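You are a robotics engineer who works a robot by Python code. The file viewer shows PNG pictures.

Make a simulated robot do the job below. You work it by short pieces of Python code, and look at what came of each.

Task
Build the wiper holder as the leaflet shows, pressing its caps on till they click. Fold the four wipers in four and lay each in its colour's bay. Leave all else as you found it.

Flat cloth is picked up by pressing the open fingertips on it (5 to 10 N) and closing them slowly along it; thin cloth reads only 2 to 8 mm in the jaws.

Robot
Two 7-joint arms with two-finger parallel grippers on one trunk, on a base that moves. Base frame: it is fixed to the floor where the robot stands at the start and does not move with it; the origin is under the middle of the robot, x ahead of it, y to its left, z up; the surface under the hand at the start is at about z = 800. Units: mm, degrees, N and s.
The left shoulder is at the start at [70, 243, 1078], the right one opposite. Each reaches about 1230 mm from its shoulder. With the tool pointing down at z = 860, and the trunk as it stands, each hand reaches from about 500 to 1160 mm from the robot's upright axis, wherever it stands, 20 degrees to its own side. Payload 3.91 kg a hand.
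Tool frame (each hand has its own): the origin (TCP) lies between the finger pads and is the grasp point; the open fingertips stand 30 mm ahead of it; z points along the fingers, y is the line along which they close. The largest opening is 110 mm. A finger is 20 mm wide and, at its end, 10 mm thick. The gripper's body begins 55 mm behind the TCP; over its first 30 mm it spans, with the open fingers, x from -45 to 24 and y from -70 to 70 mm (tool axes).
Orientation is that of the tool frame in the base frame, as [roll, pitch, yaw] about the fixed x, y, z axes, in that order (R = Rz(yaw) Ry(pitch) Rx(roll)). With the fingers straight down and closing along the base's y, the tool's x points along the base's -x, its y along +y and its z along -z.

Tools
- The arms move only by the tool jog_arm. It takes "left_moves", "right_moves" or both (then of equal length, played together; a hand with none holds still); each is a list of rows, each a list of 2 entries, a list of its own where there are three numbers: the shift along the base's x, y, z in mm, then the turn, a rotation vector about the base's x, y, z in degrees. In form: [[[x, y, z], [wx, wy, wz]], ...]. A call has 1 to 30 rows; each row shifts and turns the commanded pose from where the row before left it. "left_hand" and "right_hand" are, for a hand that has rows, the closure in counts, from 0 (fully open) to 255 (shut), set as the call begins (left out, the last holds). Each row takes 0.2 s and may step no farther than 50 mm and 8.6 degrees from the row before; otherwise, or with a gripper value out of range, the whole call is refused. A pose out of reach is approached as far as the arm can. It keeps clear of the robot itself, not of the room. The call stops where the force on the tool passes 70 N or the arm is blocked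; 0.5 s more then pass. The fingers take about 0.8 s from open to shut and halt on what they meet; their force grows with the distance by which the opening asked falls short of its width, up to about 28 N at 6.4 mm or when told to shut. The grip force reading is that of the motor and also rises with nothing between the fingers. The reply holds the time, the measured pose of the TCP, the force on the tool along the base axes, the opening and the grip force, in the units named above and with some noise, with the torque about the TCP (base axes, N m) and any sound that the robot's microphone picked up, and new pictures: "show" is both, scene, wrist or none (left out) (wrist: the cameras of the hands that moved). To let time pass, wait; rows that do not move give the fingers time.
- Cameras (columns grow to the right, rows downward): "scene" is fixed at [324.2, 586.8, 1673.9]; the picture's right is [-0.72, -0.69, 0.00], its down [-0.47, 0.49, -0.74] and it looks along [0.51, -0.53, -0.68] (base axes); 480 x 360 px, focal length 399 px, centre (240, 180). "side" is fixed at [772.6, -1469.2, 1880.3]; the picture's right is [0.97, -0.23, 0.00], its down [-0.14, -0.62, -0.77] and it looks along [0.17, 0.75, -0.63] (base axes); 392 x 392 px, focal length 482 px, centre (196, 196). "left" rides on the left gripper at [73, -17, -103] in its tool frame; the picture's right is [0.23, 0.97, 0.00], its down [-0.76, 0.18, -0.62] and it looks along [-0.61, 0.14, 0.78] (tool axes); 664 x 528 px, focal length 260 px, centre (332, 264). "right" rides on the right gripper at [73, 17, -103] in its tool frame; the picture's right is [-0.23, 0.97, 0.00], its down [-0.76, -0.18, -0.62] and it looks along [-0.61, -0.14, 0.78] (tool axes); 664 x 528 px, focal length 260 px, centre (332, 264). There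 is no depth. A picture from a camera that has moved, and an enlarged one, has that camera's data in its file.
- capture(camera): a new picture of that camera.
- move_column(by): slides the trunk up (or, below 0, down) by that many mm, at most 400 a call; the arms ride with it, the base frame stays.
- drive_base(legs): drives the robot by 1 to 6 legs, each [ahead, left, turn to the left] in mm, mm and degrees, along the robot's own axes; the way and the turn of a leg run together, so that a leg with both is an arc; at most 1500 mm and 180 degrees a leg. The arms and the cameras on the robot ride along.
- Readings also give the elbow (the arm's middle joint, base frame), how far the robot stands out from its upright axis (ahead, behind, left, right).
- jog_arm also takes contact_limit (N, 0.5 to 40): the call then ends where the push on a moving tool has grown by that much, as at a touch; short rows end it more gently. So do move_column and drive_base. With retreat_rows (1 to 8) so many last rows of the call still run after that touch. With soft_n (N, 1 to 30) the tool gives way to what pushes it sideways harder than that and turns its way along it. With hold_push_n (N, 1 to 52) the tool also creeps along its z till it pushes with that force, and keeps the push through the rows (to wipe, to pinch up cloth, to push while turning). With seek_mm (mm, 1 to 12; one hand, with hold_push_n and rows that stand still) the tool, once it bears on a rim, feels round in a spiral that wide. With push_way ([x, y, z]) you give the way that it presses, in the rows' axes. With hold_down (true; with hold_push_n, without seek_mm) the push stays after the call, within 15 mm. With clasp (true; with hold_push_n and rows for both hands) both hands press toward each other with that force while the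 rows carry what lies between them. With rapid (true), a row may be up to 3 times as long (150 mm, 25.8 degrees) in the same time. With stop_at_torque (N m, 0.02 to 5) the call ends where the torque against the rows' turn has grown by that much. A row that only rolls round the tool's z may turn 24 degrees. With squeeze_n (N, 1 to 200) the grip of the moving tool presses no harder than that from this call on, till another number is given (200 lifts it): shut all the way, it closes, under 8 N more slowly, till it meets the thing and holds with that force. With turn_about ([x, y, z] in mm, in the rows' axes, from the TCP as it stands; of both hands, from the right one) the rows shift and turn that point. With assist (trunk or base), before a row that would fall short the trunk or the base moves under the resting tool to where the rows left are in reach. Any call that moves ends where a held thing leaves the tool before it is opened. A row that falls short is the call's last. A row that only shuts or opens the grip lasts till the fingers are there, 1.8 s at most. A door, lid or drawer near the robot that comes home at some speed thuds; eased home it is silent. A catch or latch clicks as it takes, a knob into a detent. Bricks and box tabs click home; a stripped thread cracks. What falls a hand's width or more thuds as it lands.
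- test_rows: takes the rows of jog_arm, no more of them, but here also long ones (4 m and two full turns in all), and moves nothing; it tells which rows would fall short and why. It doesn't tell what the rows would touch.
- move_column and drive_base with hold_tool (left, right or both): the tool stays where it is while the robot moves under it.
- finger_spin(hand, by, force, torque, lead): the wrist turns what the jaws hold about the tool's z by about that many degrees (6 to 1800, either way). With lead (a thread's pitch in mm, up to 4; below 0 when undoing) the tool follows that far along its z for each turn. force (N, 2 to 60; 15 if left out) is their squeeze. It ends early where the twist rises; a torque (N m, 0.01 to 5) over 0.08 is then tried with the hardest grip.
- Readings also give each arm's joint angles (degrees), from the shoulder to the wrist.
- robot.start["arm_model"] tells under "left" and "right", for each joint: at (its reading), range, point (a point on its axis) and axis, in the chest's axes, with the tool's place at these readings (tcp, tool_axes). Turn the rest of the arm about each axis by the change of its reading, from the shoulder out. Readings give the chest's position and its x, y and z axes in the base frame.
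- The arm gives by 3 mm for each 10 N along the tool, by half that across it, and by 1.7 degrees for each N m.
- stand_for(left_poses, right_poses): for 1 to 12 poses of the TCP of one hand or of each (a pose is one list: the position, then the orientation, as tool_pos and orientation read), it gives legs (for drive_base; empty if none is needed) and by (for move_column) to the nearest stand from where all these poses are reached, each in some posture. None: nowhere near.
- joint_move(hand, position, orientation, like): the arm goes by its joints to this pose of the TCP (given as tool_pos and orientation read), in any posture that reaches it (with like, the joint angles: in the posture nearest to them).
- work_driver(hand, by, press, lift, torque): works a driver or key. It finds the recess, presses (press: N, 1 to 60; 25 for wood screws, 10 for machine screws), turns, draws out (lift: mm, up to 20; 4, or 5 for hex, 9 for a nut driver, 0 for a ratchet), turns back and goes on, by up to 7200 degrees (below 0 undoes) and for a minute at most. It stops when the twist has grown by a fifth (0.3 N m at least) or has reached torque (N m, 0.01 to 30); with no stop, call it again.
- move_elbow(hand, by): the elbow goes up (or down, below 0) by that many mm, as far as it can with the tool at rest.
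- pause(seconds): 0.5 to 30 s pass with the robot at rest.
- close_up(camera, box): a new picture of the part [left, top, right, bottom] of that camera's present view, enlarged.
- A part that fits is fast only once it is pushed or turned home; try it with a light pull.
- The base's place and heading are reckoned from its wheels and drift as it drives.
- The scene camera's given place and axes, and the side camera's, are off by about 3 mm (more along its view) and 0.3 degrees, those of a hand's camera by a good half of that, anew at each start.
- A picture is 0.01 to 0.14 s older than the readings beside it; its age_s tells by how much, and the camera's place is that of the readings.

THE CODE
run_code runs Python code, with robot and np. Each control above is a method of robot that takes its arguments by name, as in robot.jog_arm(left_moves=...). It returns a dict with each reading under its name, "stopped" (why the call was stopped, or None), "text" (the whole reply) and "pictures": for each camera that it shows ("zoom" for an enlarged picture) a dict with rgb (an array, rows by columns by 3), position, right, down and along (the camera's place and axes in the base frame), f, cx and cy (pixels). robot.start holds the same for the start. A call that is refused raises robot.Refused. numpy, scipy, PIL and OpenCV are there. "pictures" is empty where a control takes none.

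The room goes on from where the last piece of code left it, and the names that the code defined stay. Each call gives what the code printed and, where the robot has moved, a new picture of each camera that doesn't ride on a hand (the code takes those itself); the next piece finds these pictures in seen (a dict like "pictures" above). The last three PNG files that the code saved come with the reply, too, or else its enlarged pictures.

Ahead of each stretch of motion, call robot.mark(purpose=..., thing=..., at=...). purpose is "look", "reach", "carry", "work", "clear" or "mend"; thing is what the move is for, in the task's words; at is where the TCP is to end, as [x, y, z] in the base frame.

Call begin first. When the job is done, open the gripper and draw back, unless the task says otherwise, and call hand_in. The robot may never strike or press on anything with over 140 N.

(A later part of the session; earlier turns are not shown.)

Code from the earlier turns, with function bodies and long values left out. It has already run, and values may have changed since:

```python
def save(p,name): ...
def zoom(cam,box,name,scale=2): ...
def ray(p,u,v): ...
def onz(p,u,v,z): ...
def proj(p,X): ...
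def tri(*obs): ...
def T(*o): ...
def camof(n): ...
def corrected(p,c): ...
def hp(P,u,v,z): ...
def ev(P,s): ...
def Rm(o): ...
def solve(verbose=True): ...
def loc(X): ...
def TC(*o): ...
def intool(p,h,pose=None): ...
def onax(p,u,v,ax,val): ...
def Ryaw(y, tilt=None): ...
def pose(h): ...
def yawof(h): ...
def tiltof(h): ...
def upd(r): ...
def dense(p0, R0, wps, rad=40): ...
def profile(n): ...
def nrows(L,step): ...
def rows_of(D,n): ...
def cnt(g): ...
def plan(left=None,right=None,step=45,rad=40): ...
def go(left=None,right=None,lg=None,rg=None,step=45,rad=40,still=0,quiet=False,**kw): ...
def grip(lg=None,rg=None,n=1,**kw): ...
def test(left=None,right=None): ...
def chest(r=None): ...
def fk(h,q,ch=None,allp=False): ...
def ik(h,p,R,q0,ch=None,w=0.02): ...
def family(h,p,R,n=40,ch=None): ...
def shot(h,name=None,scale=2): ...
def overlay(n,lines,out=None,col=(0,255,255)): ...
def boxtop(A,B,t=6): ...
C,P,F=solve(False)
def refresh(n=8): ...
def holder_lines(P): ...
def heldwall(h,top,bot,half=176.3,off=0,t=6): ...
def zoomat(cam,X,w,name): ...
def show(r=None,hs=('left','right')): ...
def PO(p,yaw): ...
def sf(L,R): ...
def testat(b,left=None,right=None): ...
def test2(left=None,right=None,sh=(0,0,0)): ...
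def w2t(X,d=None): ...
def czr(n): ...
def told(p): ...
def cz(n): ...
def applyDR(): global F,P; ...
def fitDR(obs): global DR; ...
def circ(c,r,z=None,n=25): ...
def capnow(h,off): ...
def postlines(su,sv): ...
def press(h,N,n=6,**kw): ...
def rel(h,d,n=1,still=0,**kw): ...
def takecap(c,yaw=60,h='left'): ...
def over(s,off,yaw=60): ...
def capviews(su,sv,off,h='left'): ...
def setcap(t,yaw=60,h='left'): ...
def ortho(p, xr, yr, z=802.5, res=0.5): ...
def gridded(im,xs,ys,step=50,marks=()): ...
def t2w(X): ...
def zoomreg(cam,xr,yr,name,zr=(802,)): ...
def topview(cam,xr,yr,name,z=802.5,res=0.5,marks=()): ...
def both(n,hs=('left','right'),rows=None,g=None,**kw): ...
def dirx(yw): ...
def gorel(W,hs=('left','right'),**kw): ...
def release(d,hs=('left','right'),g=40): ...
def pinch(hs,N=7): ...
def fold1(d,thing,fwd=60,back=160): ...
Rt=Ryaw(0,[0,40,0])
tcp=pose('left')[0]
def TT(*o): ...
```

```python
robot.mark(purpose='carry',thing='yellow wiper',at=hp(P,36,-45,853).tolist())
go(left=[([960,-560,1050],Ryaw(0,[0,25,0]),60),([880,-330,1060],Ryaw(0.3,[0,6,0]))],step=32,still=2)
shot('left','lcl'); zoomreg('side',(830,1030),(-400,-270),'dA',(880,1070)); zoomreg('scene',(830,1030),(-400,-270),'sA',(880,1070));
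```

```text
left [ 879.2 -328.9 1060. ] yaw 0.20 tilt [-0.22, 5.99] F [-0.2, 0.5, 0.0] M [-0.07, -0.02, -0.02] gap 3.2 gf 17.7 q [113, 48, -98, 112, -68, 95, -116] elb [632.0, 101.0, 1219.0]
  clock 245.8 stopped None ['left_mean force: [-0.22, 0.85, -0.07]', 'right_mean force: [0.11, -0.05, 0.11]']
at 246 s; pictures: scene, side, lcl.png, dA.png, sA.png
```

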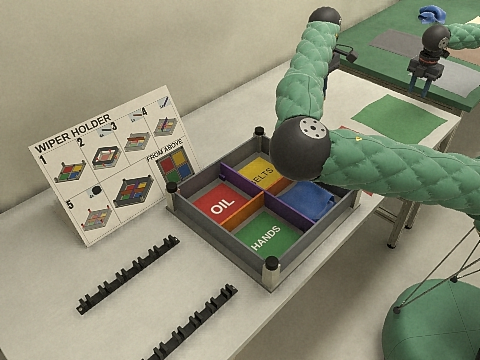

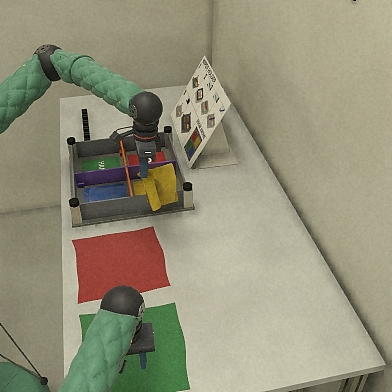

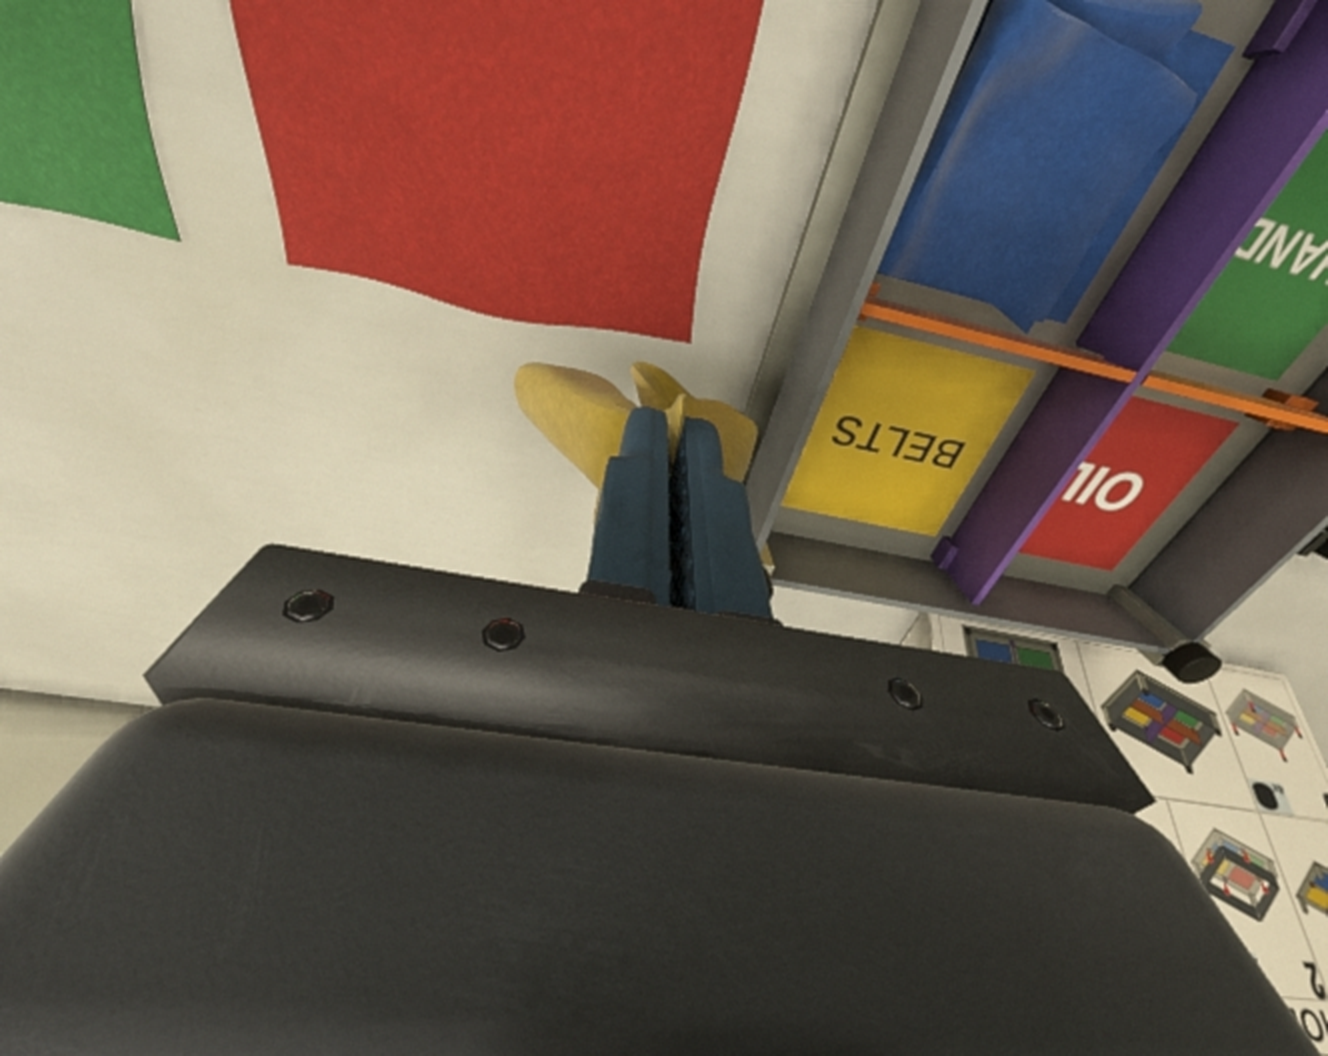

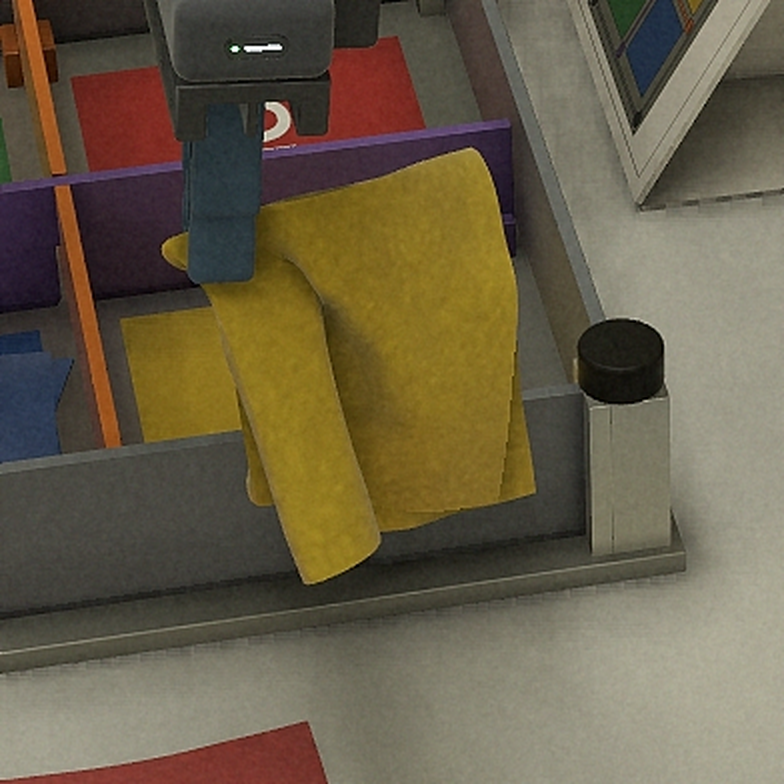

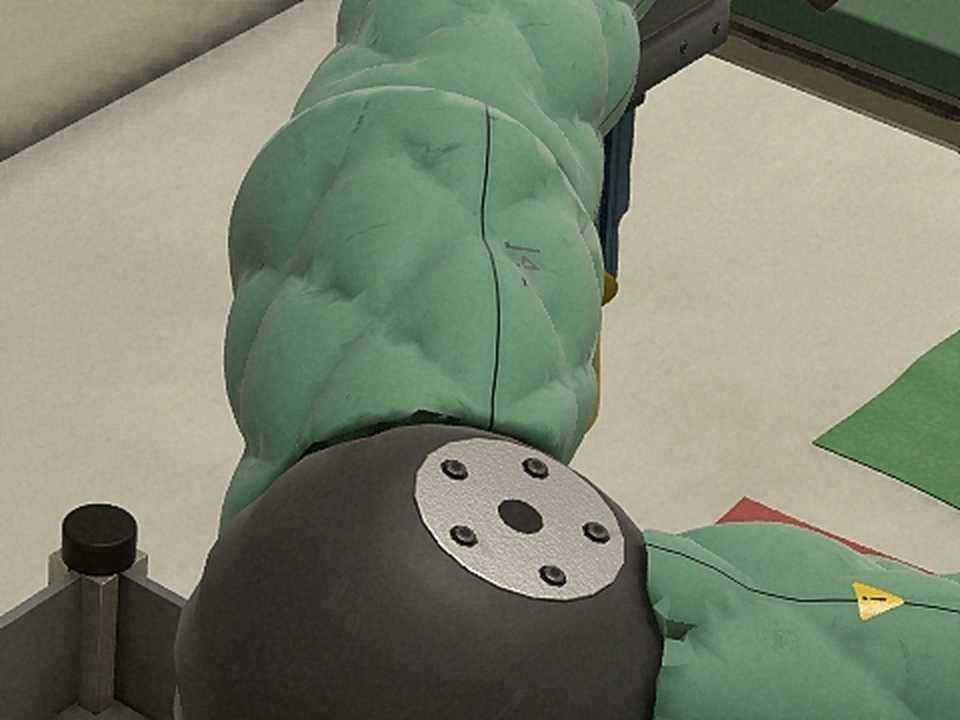

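```python
tcp=pose('left')[0]
print('-y tip',TT(('dA',308,582),('lcl',522,368)),'+y tip',TT(('dA',255,503),('lcl',637,366)))
for uv in [(535,492),(472,150),(163,248),(518,300)]: print(uv,[(onax(cz('dA'),*uv,1,tcp[1]+dy)-tcp).round().tolist() for dy in(-15,0,15)])
R4=Ryaw(0.3,[0,4,0])
go(left=[(hp(P,46,-108,1052),R4,30),(hp(P,46,-108,1000),None,12),(hp(P,46,-150,966),None)],step=28,still=1)
shot('left','lcl'); zoomreg('side',(830,1040),(-240,-30),'dA',(810,960));
```

```text
-y tip (array([  12.,  -59., -118.]), [0.8, 0.8]) +y tip (array([   2.,  -10., -122.]), [0.8, 0.8])
(535, 492) [[94.0, -15.0, -131.0], [97.0, -0.0, -143.0], [99.0, 15.0, -156.0]]
(472, 150) [[78.0, -15.0, 13.0], [80.0, -0.0, 2.0], [82.0, 15.0, -9.0]]
(163, 248) [[-22.0, -15.0, -10.0], [-21.0, -0.0, -21.0], [-20.0, 15.0, -32.0]]
(518, 300) [[91.0, -15.0, -49.0], [93.0, -0.0, -60.0], [96.0, 15.0, -72.0]]
left [ 886.5 -195.2  965.9] yaw 0.10 tilt [0.19, 4.0] F [-0.2, 0.9, -0.1] M [-0.12, -0.02, -0.01] gap 3.2 gf 17.7 q [108, 61, -102, 114, -78, 92, -128] elb [556.0, 176.0, 1157.0]
  clock 249.2 stopped None []
at 250 s; pictures: scene, side, lcl.png, dA.png
```

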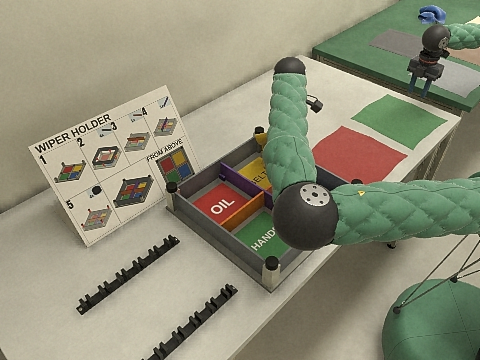

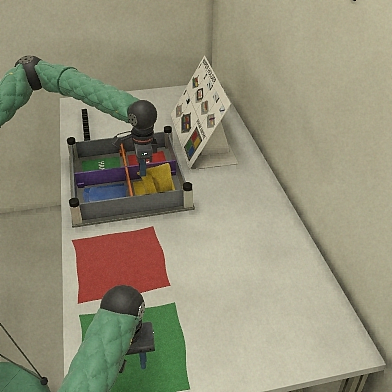

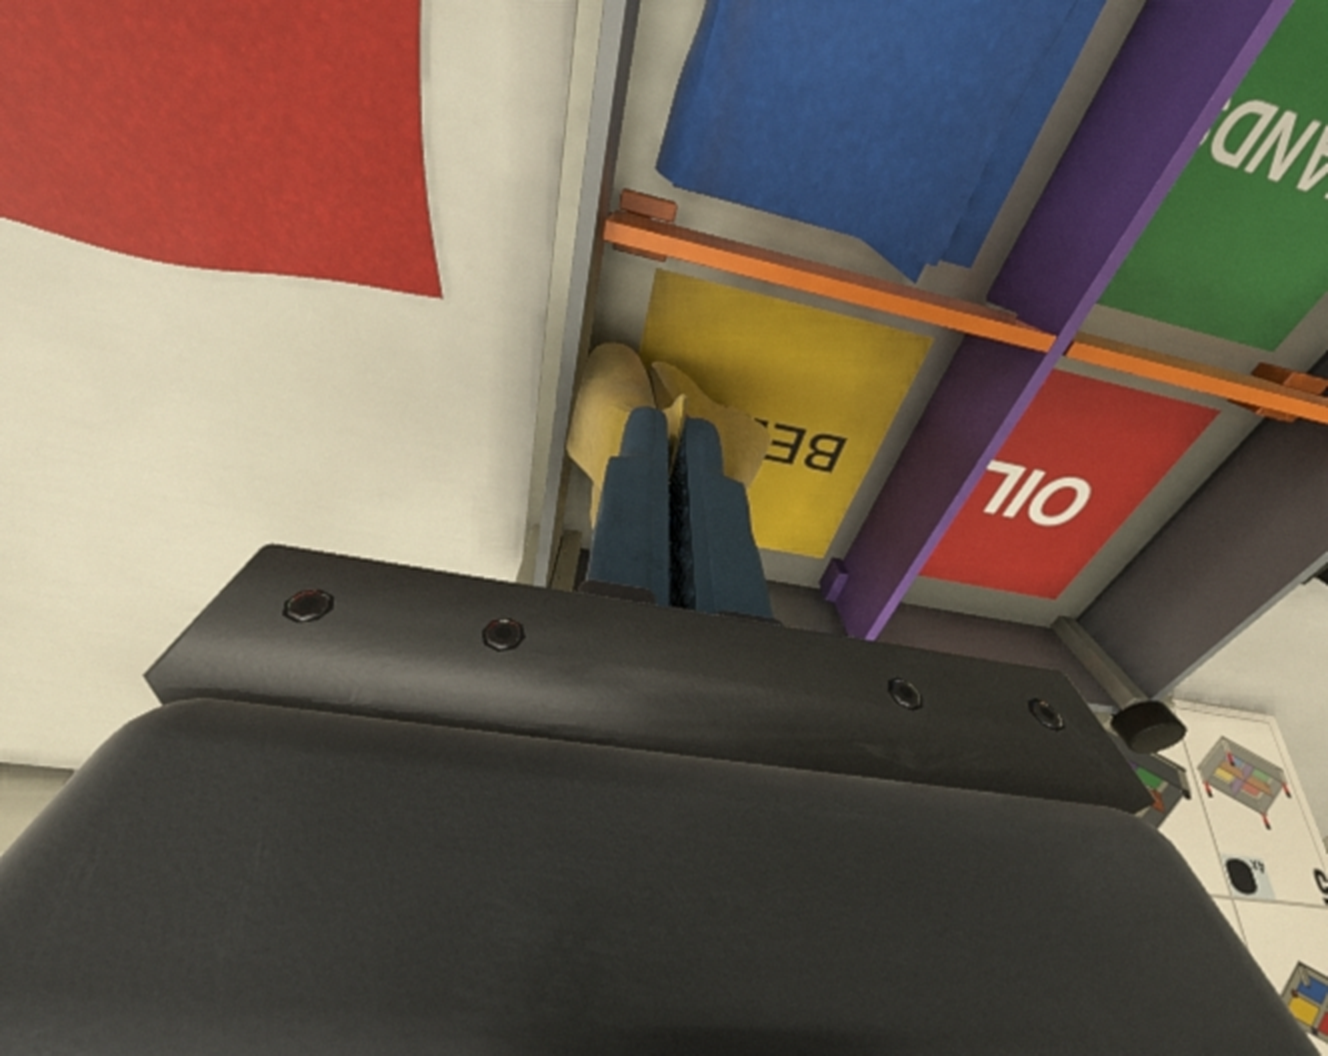

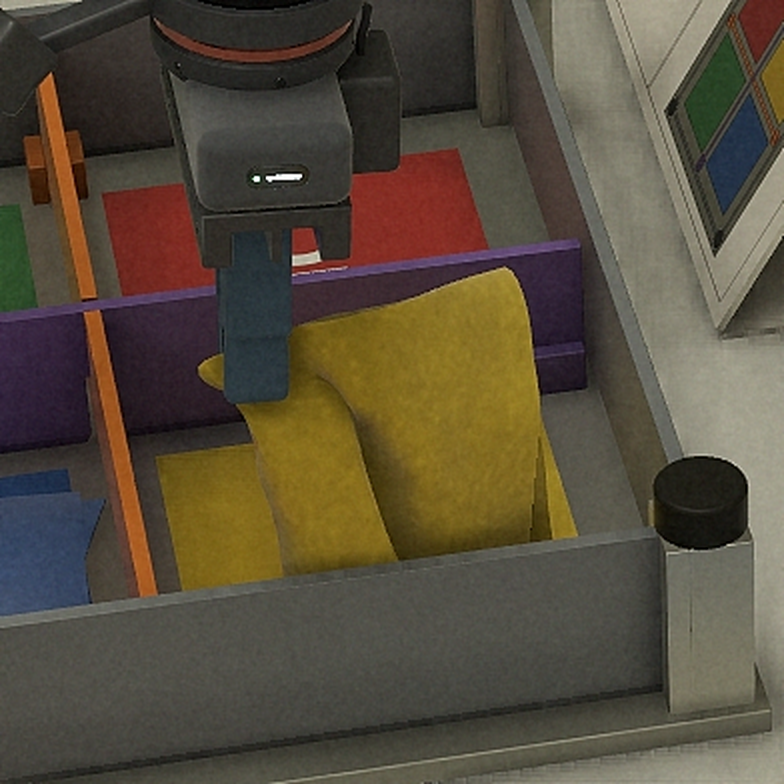

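```python
go(left=[(hp(P,44,-147,944),None,8),(hp(P,41,-108,914),None,25),(hp(P,36,-50,858),Ryaw(0.3))],step=14,still=1)
shot('left','lcl'); zoomreg('side',(830,1040),(-240,-30),'dA',(810,900)); zoomreg('scene',(830,1040),(-240,-30),'sA',(810,900));
```

```text
left [877.7 -96.3 857.4] yaw 0.40 tilt [-0.3, 0.1] F [-0.1, 0.6, 0.4] M [-0.07, 0.0, -0.01] gap 3.2 gf 17.3 q [101, 71, -106, 115, -89, 84, -136] elb [484.0, 219.0, 1105.0]
  clock 253.6 stopped None []
at 254 s; pictures: scene, side, lcl.png, dA.png, sA.png
```

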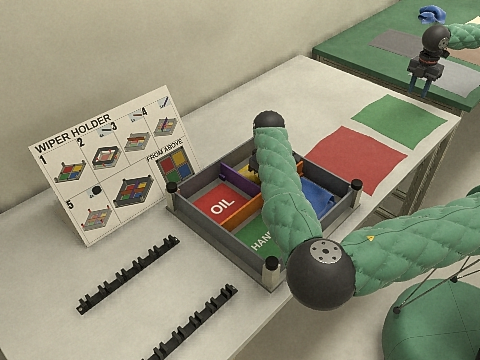

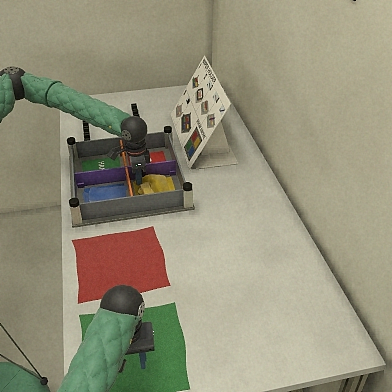

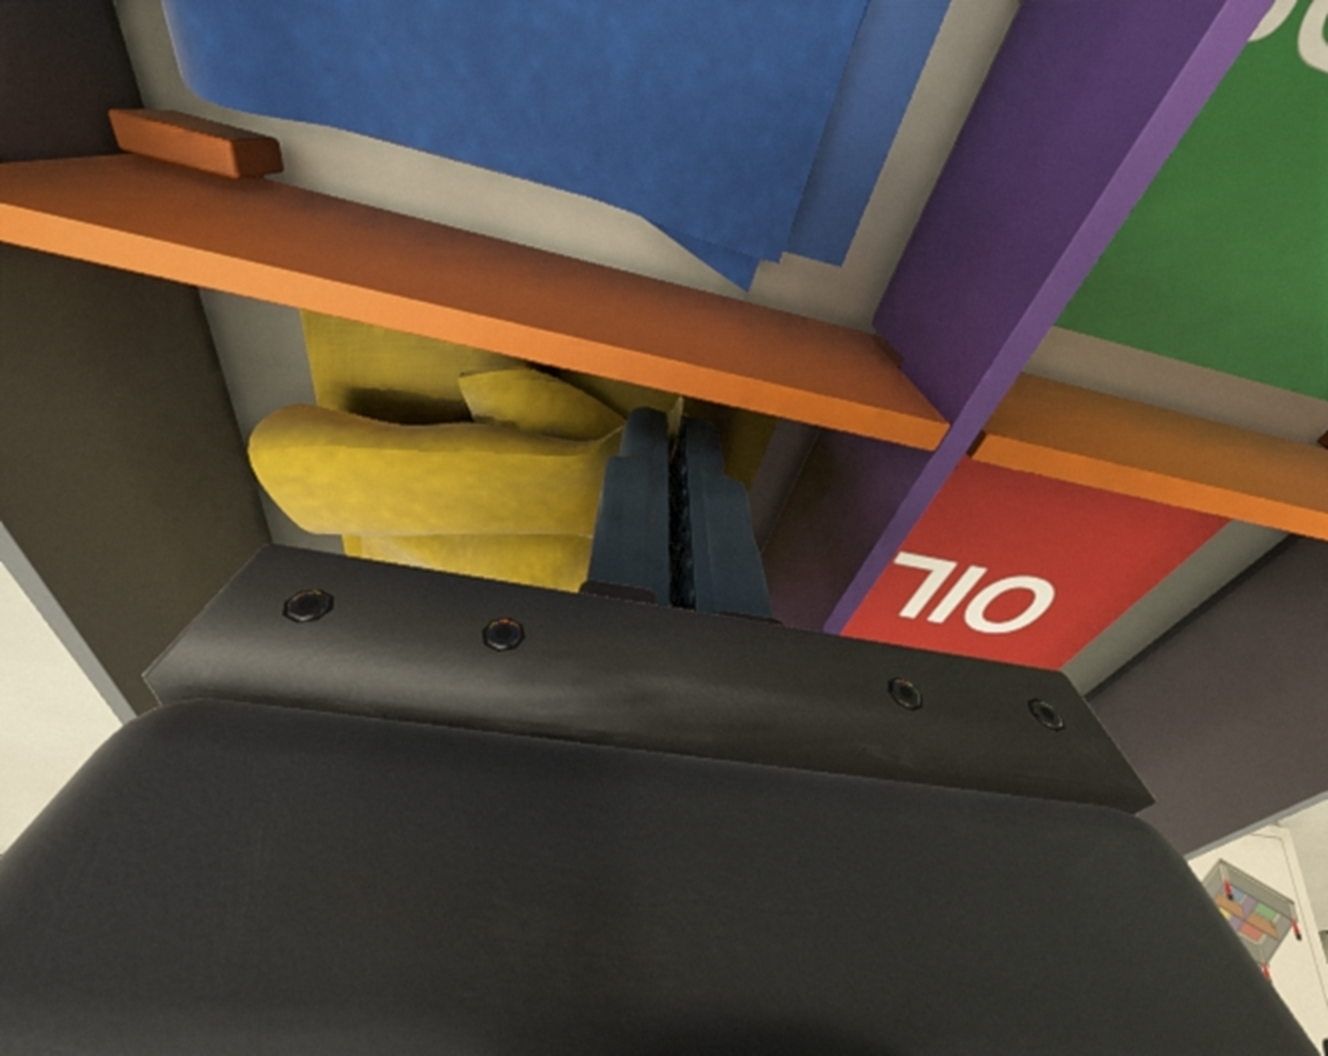

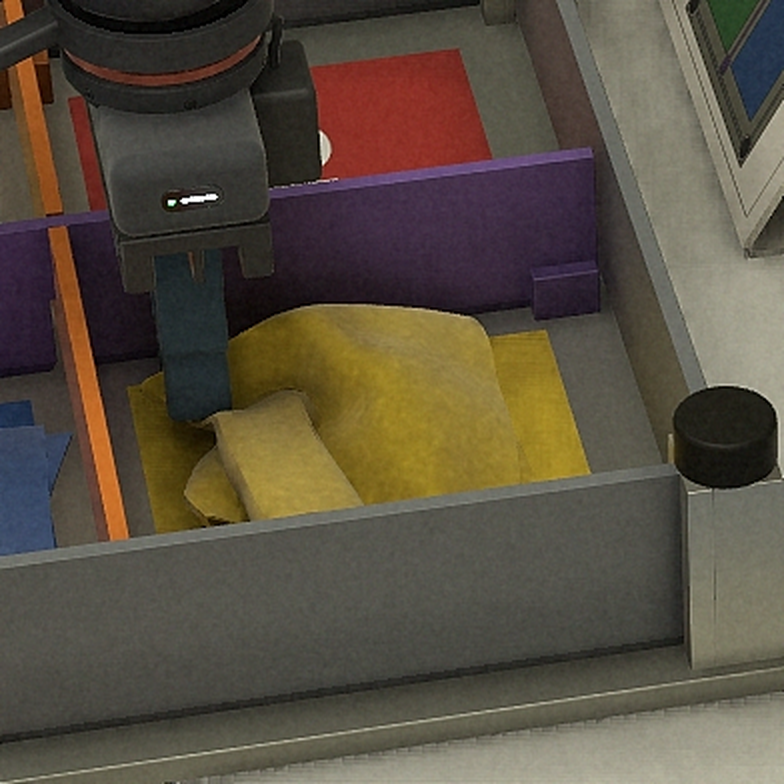

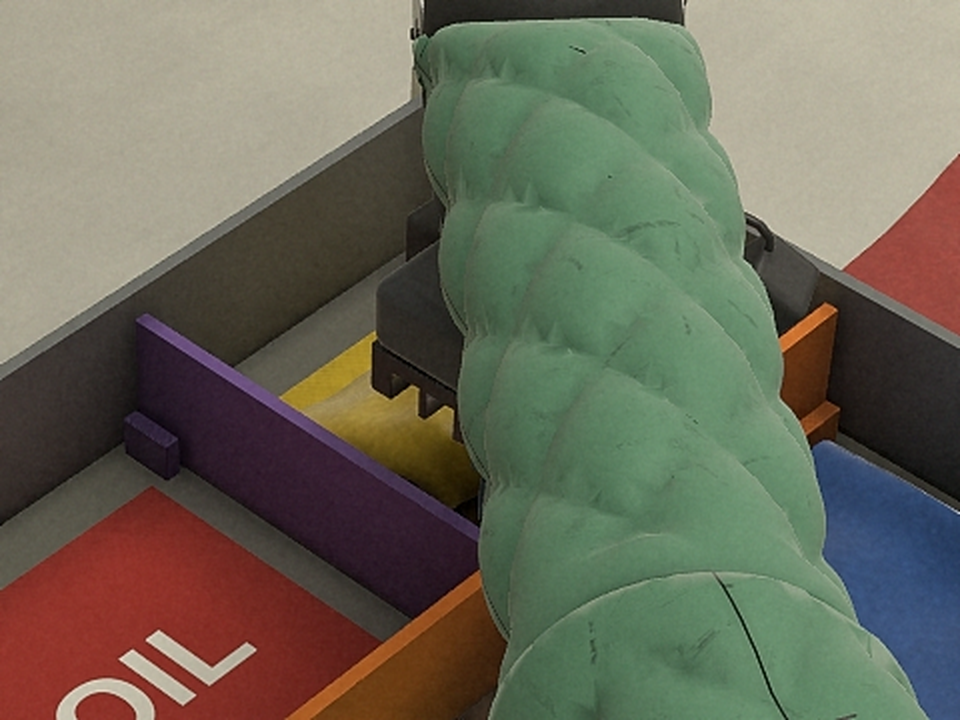

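```python
def RL(t): return Ryaw(0.3,[0,-t,0])
def RR(t): return Ryaw(180.3,[0,t,0])
for tl_,tr_,sp in [(8,8,100),(10,14,100),(12,20,95),(10,25,90)]:
    print(tl_,tr_,sp)
    Lw=[(hp(P,36,-110,1050),RL(0)),(hp(P,36,-380,1040),RL(tl_)),(hp(P,36,-380,1040),RL(tl_)),(hp(P,36,-380,1040),RL(tl_)),(hp(P,36,-110,1050),RL(tl_)),(hp(P,36,-150,950),RL(tl_)),(hp(P,36,-45,856),RL(tl_))]
    Rw=[((900,-780,1000),Ryaw(130)),(hp(P,200,-520,1090),RR(tr_)),(hp(P,36+sp+20,-380,1090),RR(tr_)),(hp(P,36+sp,-380,1040),RR(tr_)),(hp(P,36+sp,-110,1050),RR(tr_)),(hp(P,36+sp,-150,950),RR(tr_)),(hp(P,36+sp,-45,856),RR(tr_))]
    test2(Lw,Rw)
```

```text
8 8 100
every row is in reach
10 14 100
right hand would fall short: row 7 (row 7: the arm would meet the robot's body; short by 3.0 mm and 0.0 degrees; no clear posture reaches the last pose from here; it does with the base 71.0 mm ahead and 71.0 to the left; it does with the tool turned by [10.0, -11.0, -3.0] degrees about the base axes; with assist the robot looks for a place from which the rows are in reach)
12 20 95
right hand would fall short: row 7 (row 7: joint 2 at its end (1 is at the shoulder); short by 13.0 mm and 0.0 degrees; no clear posture reaches the last pose from here; it does with the base 71.0 mm ahead and 71.0 to the left; it does with the tool turned by [10.0, -11.0, -4.0] degrees about the base axes; with assist the robot looks for a place from which the rows are in reach)
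10 25 90
right hand would fall short: row 7 (row 7: joint 2 at its end (1 is at the shoulder); short by 22.0 mm and 0.0 degrees; no clear posture reaches the last pose from here; it does with the base 71.0 mm ahead and 71.0 to the left; it does with the tool turned by [27.0, 0.0, -13.0] degrees about the base axes; with assist the robot looks for a place from which the rows are in reach)
at 254 s; pictures: scene, side
```

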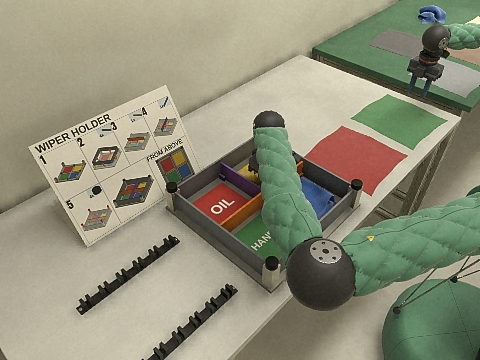

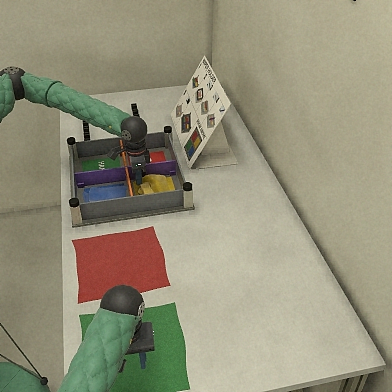

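```python
print(pose('left'),pose('right'))
shot('left','l.png'); shot('scene','s.png'); shot('side','d.png')
```

```text
(array([877.7, -96.3, 857.4]), Rotation.from_matrix(array([[-1., -0., -0.],
                            [-0.,  1., -0.],
                            [ 0., -0., -1.]]))) (array([ 769.9, -838. ,  900.7]), Rotation.from_matrix(array([[-0.1, -1. ,  0. ],
                            [-1. ,  0.1, -0. ],
                            [ 0. , -0. , -1. ]])))
at 254 s; pictures: l.png.png, s.png.png, d.png.png
```

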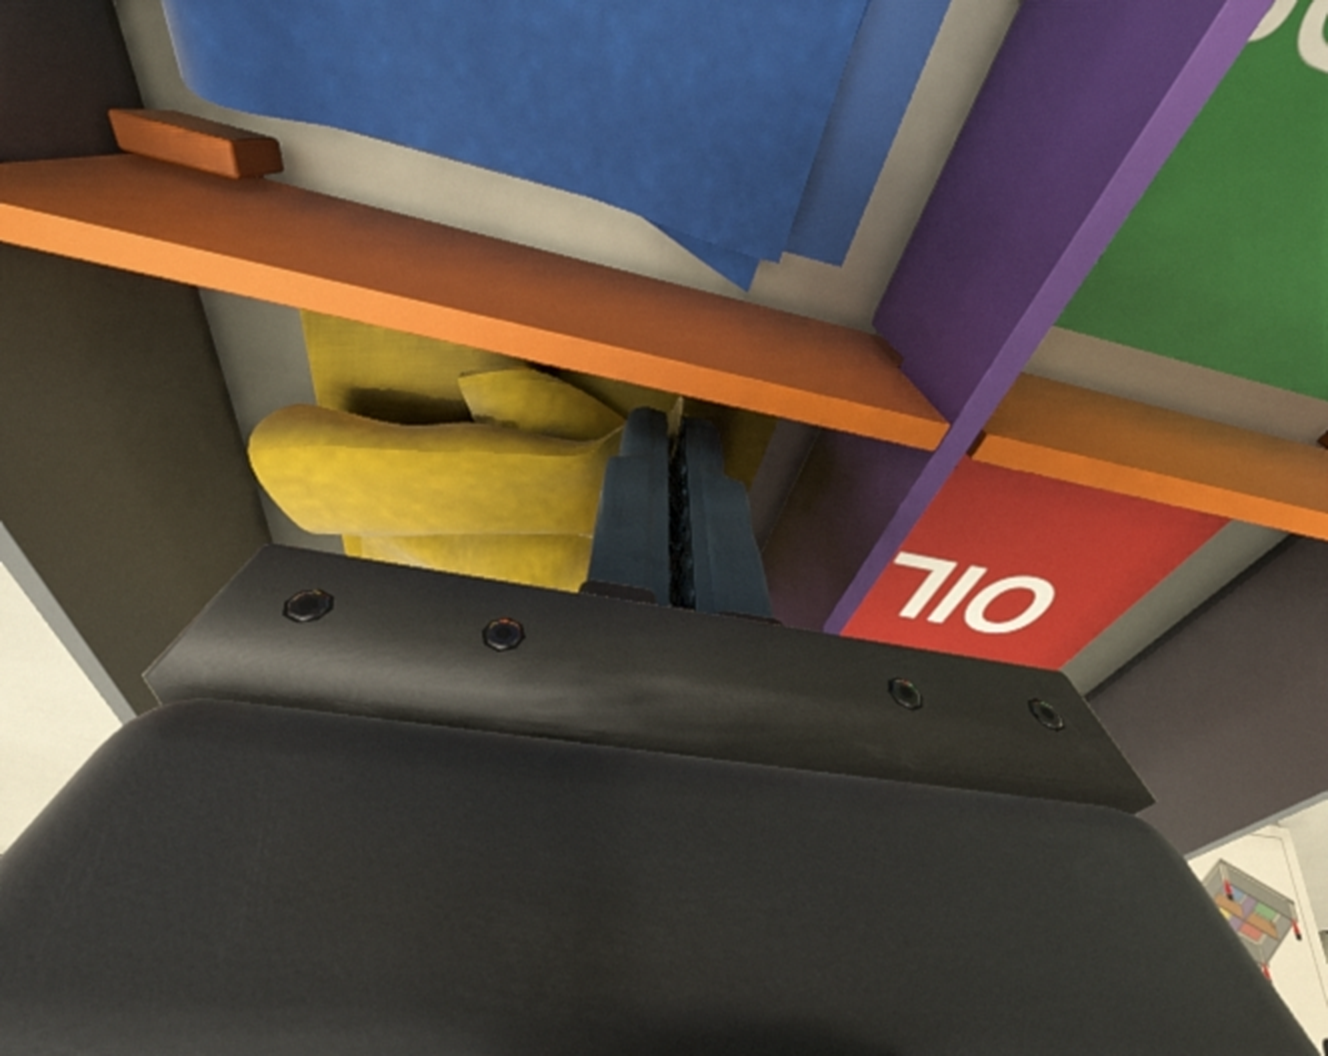

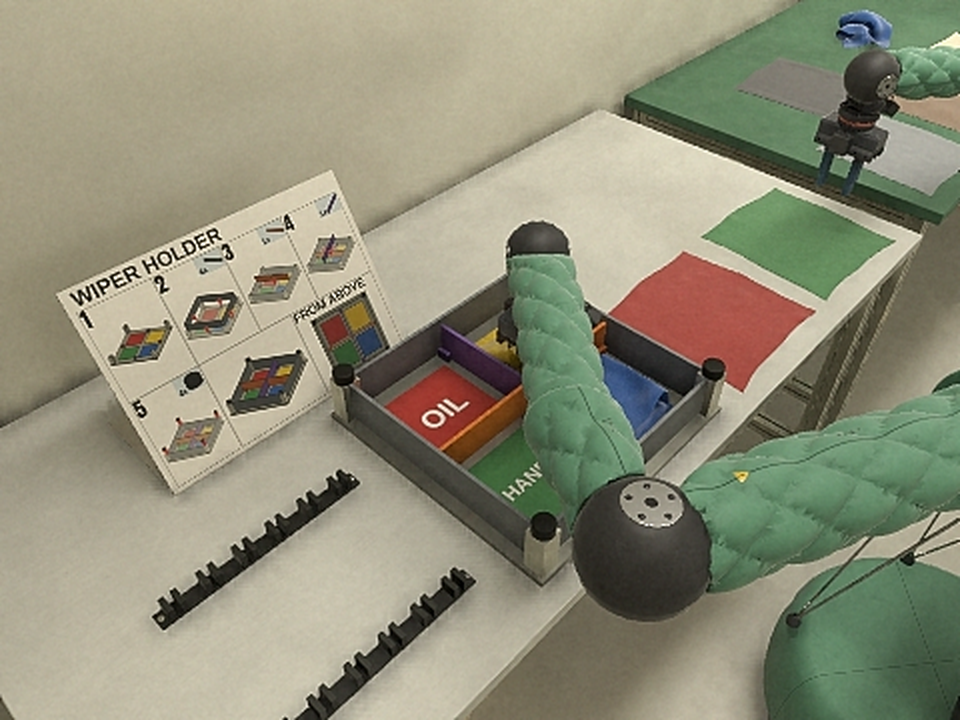

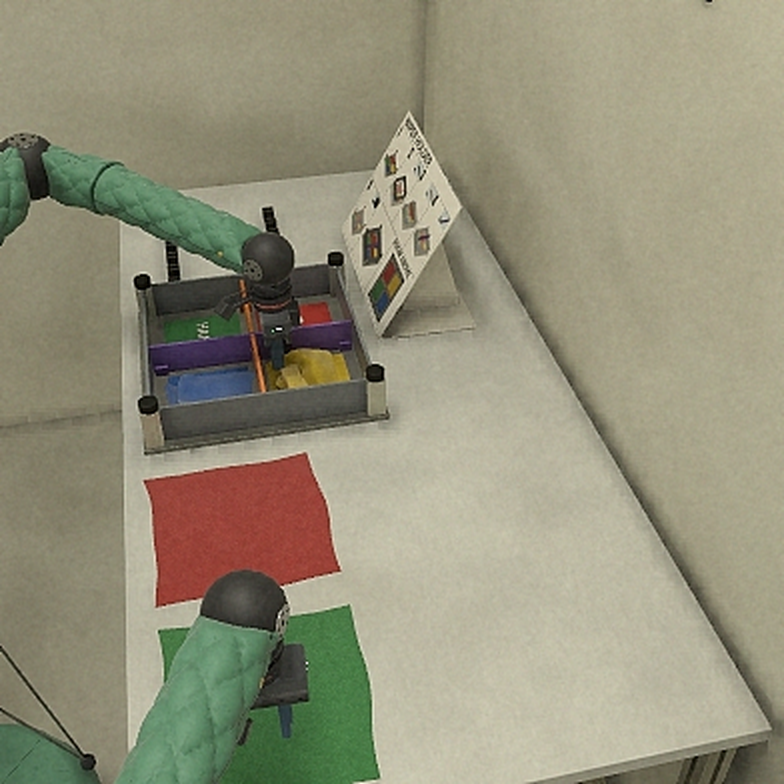

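```python
pL=hp(P,36,-380,1040); pR=hp(P,150,-380,1105)
print(pL,pR)
test2([(hp(P,36,-90,1050),RL(0)),(hp(P,36,-250,1055),RL(4)),(pL,RL(8))],[((850,-720,1050),120),((950,-560,1105),160),(pR,RR(8))])
```

```text
[ 878.5 -425.4 1040. ] [ 992.5 -424.8 1105. ]
every row is in reach
at 254 s; pictures: scene, side
```

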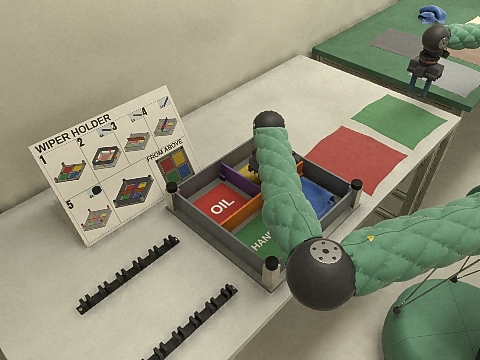

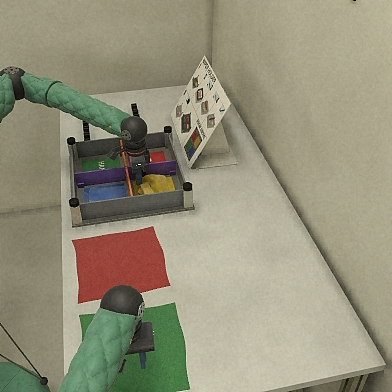

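```python
robot.mark(purpose='mend',thing='yellow wiper',at=pL.tolist())
r=go(left=[(hp(P,36,-92,1055),RL(0),45),(pL,RL(8))],right=[(np.array([830,-760,1030.]),Ryaw(115),120),(np.array([1000,-450,1100.]),RR(8))],rg=60,step=35,still=2)
zoomreg('side',(820,1060),(-520,-330),'a',zr=(880,1150))
zoomreg('scene',(820,1060),(-520,-330),'b',zr=(880,1150))
shot('right','c')
```

```text
left [ 878.3 -424.5 1040. ] yaw 0.60 tilt [-0.01, -8.17] F [0.6, 0.5, -0.2] M [-0.05, 0.08, -0.01] gap 3.2 gf 17.0 q [112, 41, -98, 117, -80, 87, -104] elb [676.0, 47.0, 1234.0]
right [1000.4 -450.9 1099.9] yaw -179.70 tilt [-0.54, 8.07] F [0.1, 0.4, 0.1] M [-0.05, 0.02, 0.01] gap 60.3 gf 0.1 q [104, 17, -85, 82, 109, -103, -112] elb [788.0, -888.0, 1202.0]
  clock 258.7 stopped None ['left_mean force: [0.37, 0.42, -0.29]', 'right_mean force: [0.28, 0.36, -0.15]']
at 259 s; pictures: scene, side, a.png, b.png, c.png
```

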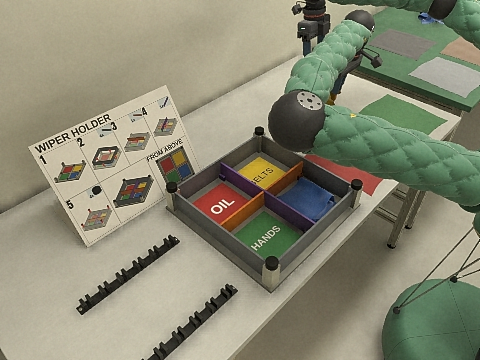

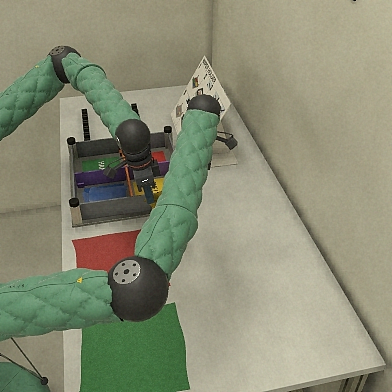

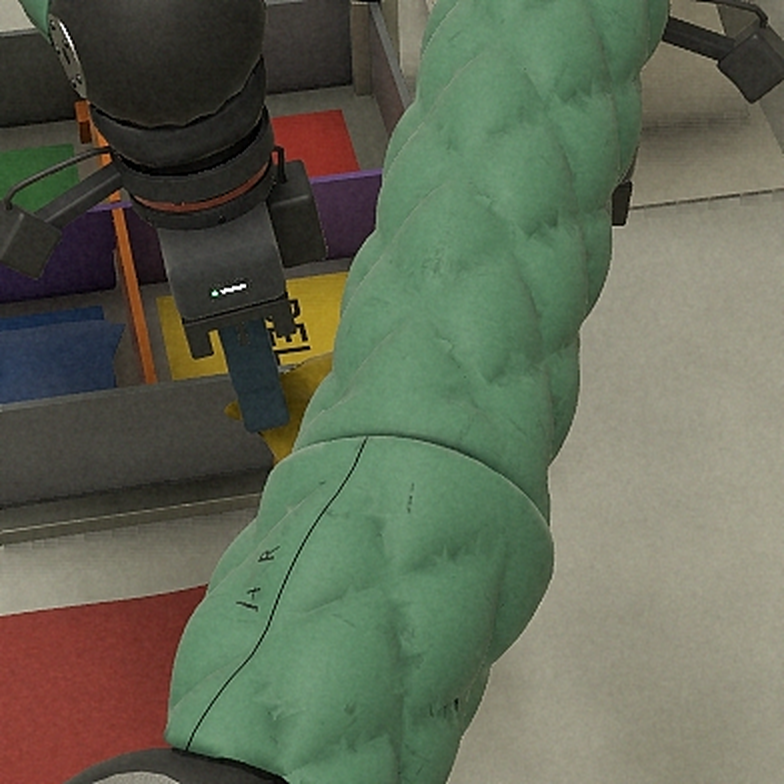

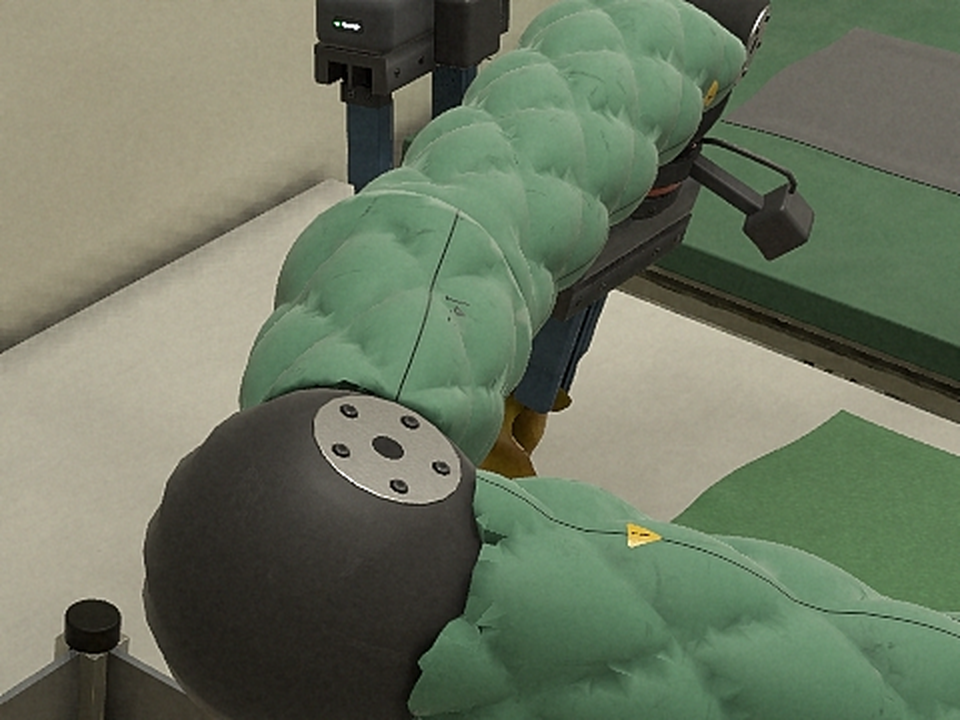

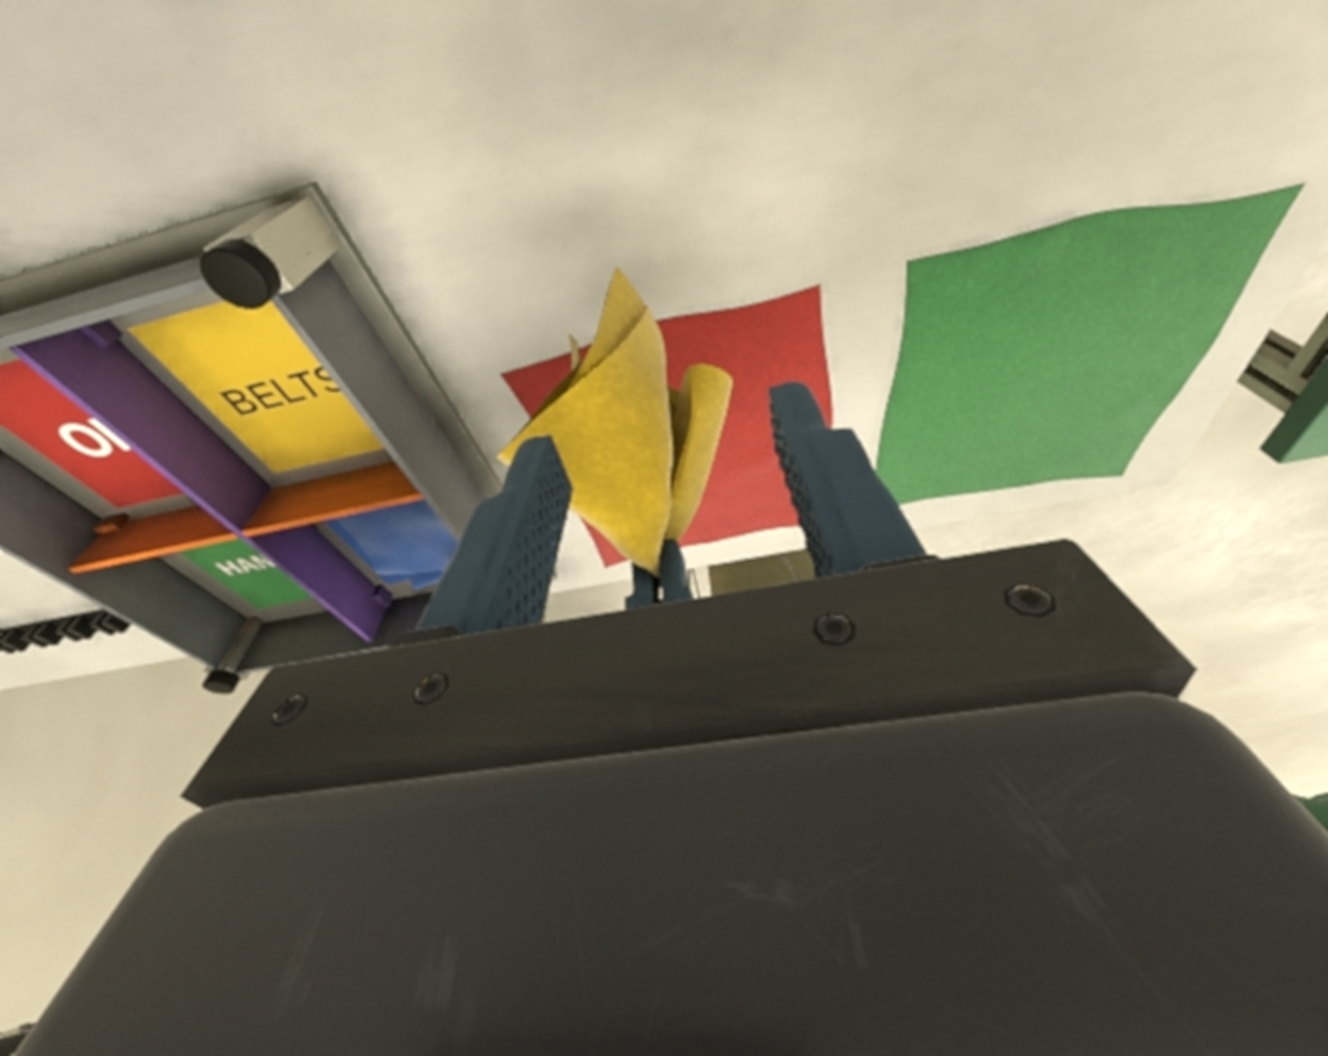

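```python
z=zoom('right',[225,115,405,305],'a',scale=2); z['cam']='right'
shot('left','b')
z=zoom('left',[230,80,480,290],'c2',scale=2); z['cam']='left'
```

```text
at 259 s; pictures: a.png, b.png, c2.png
```

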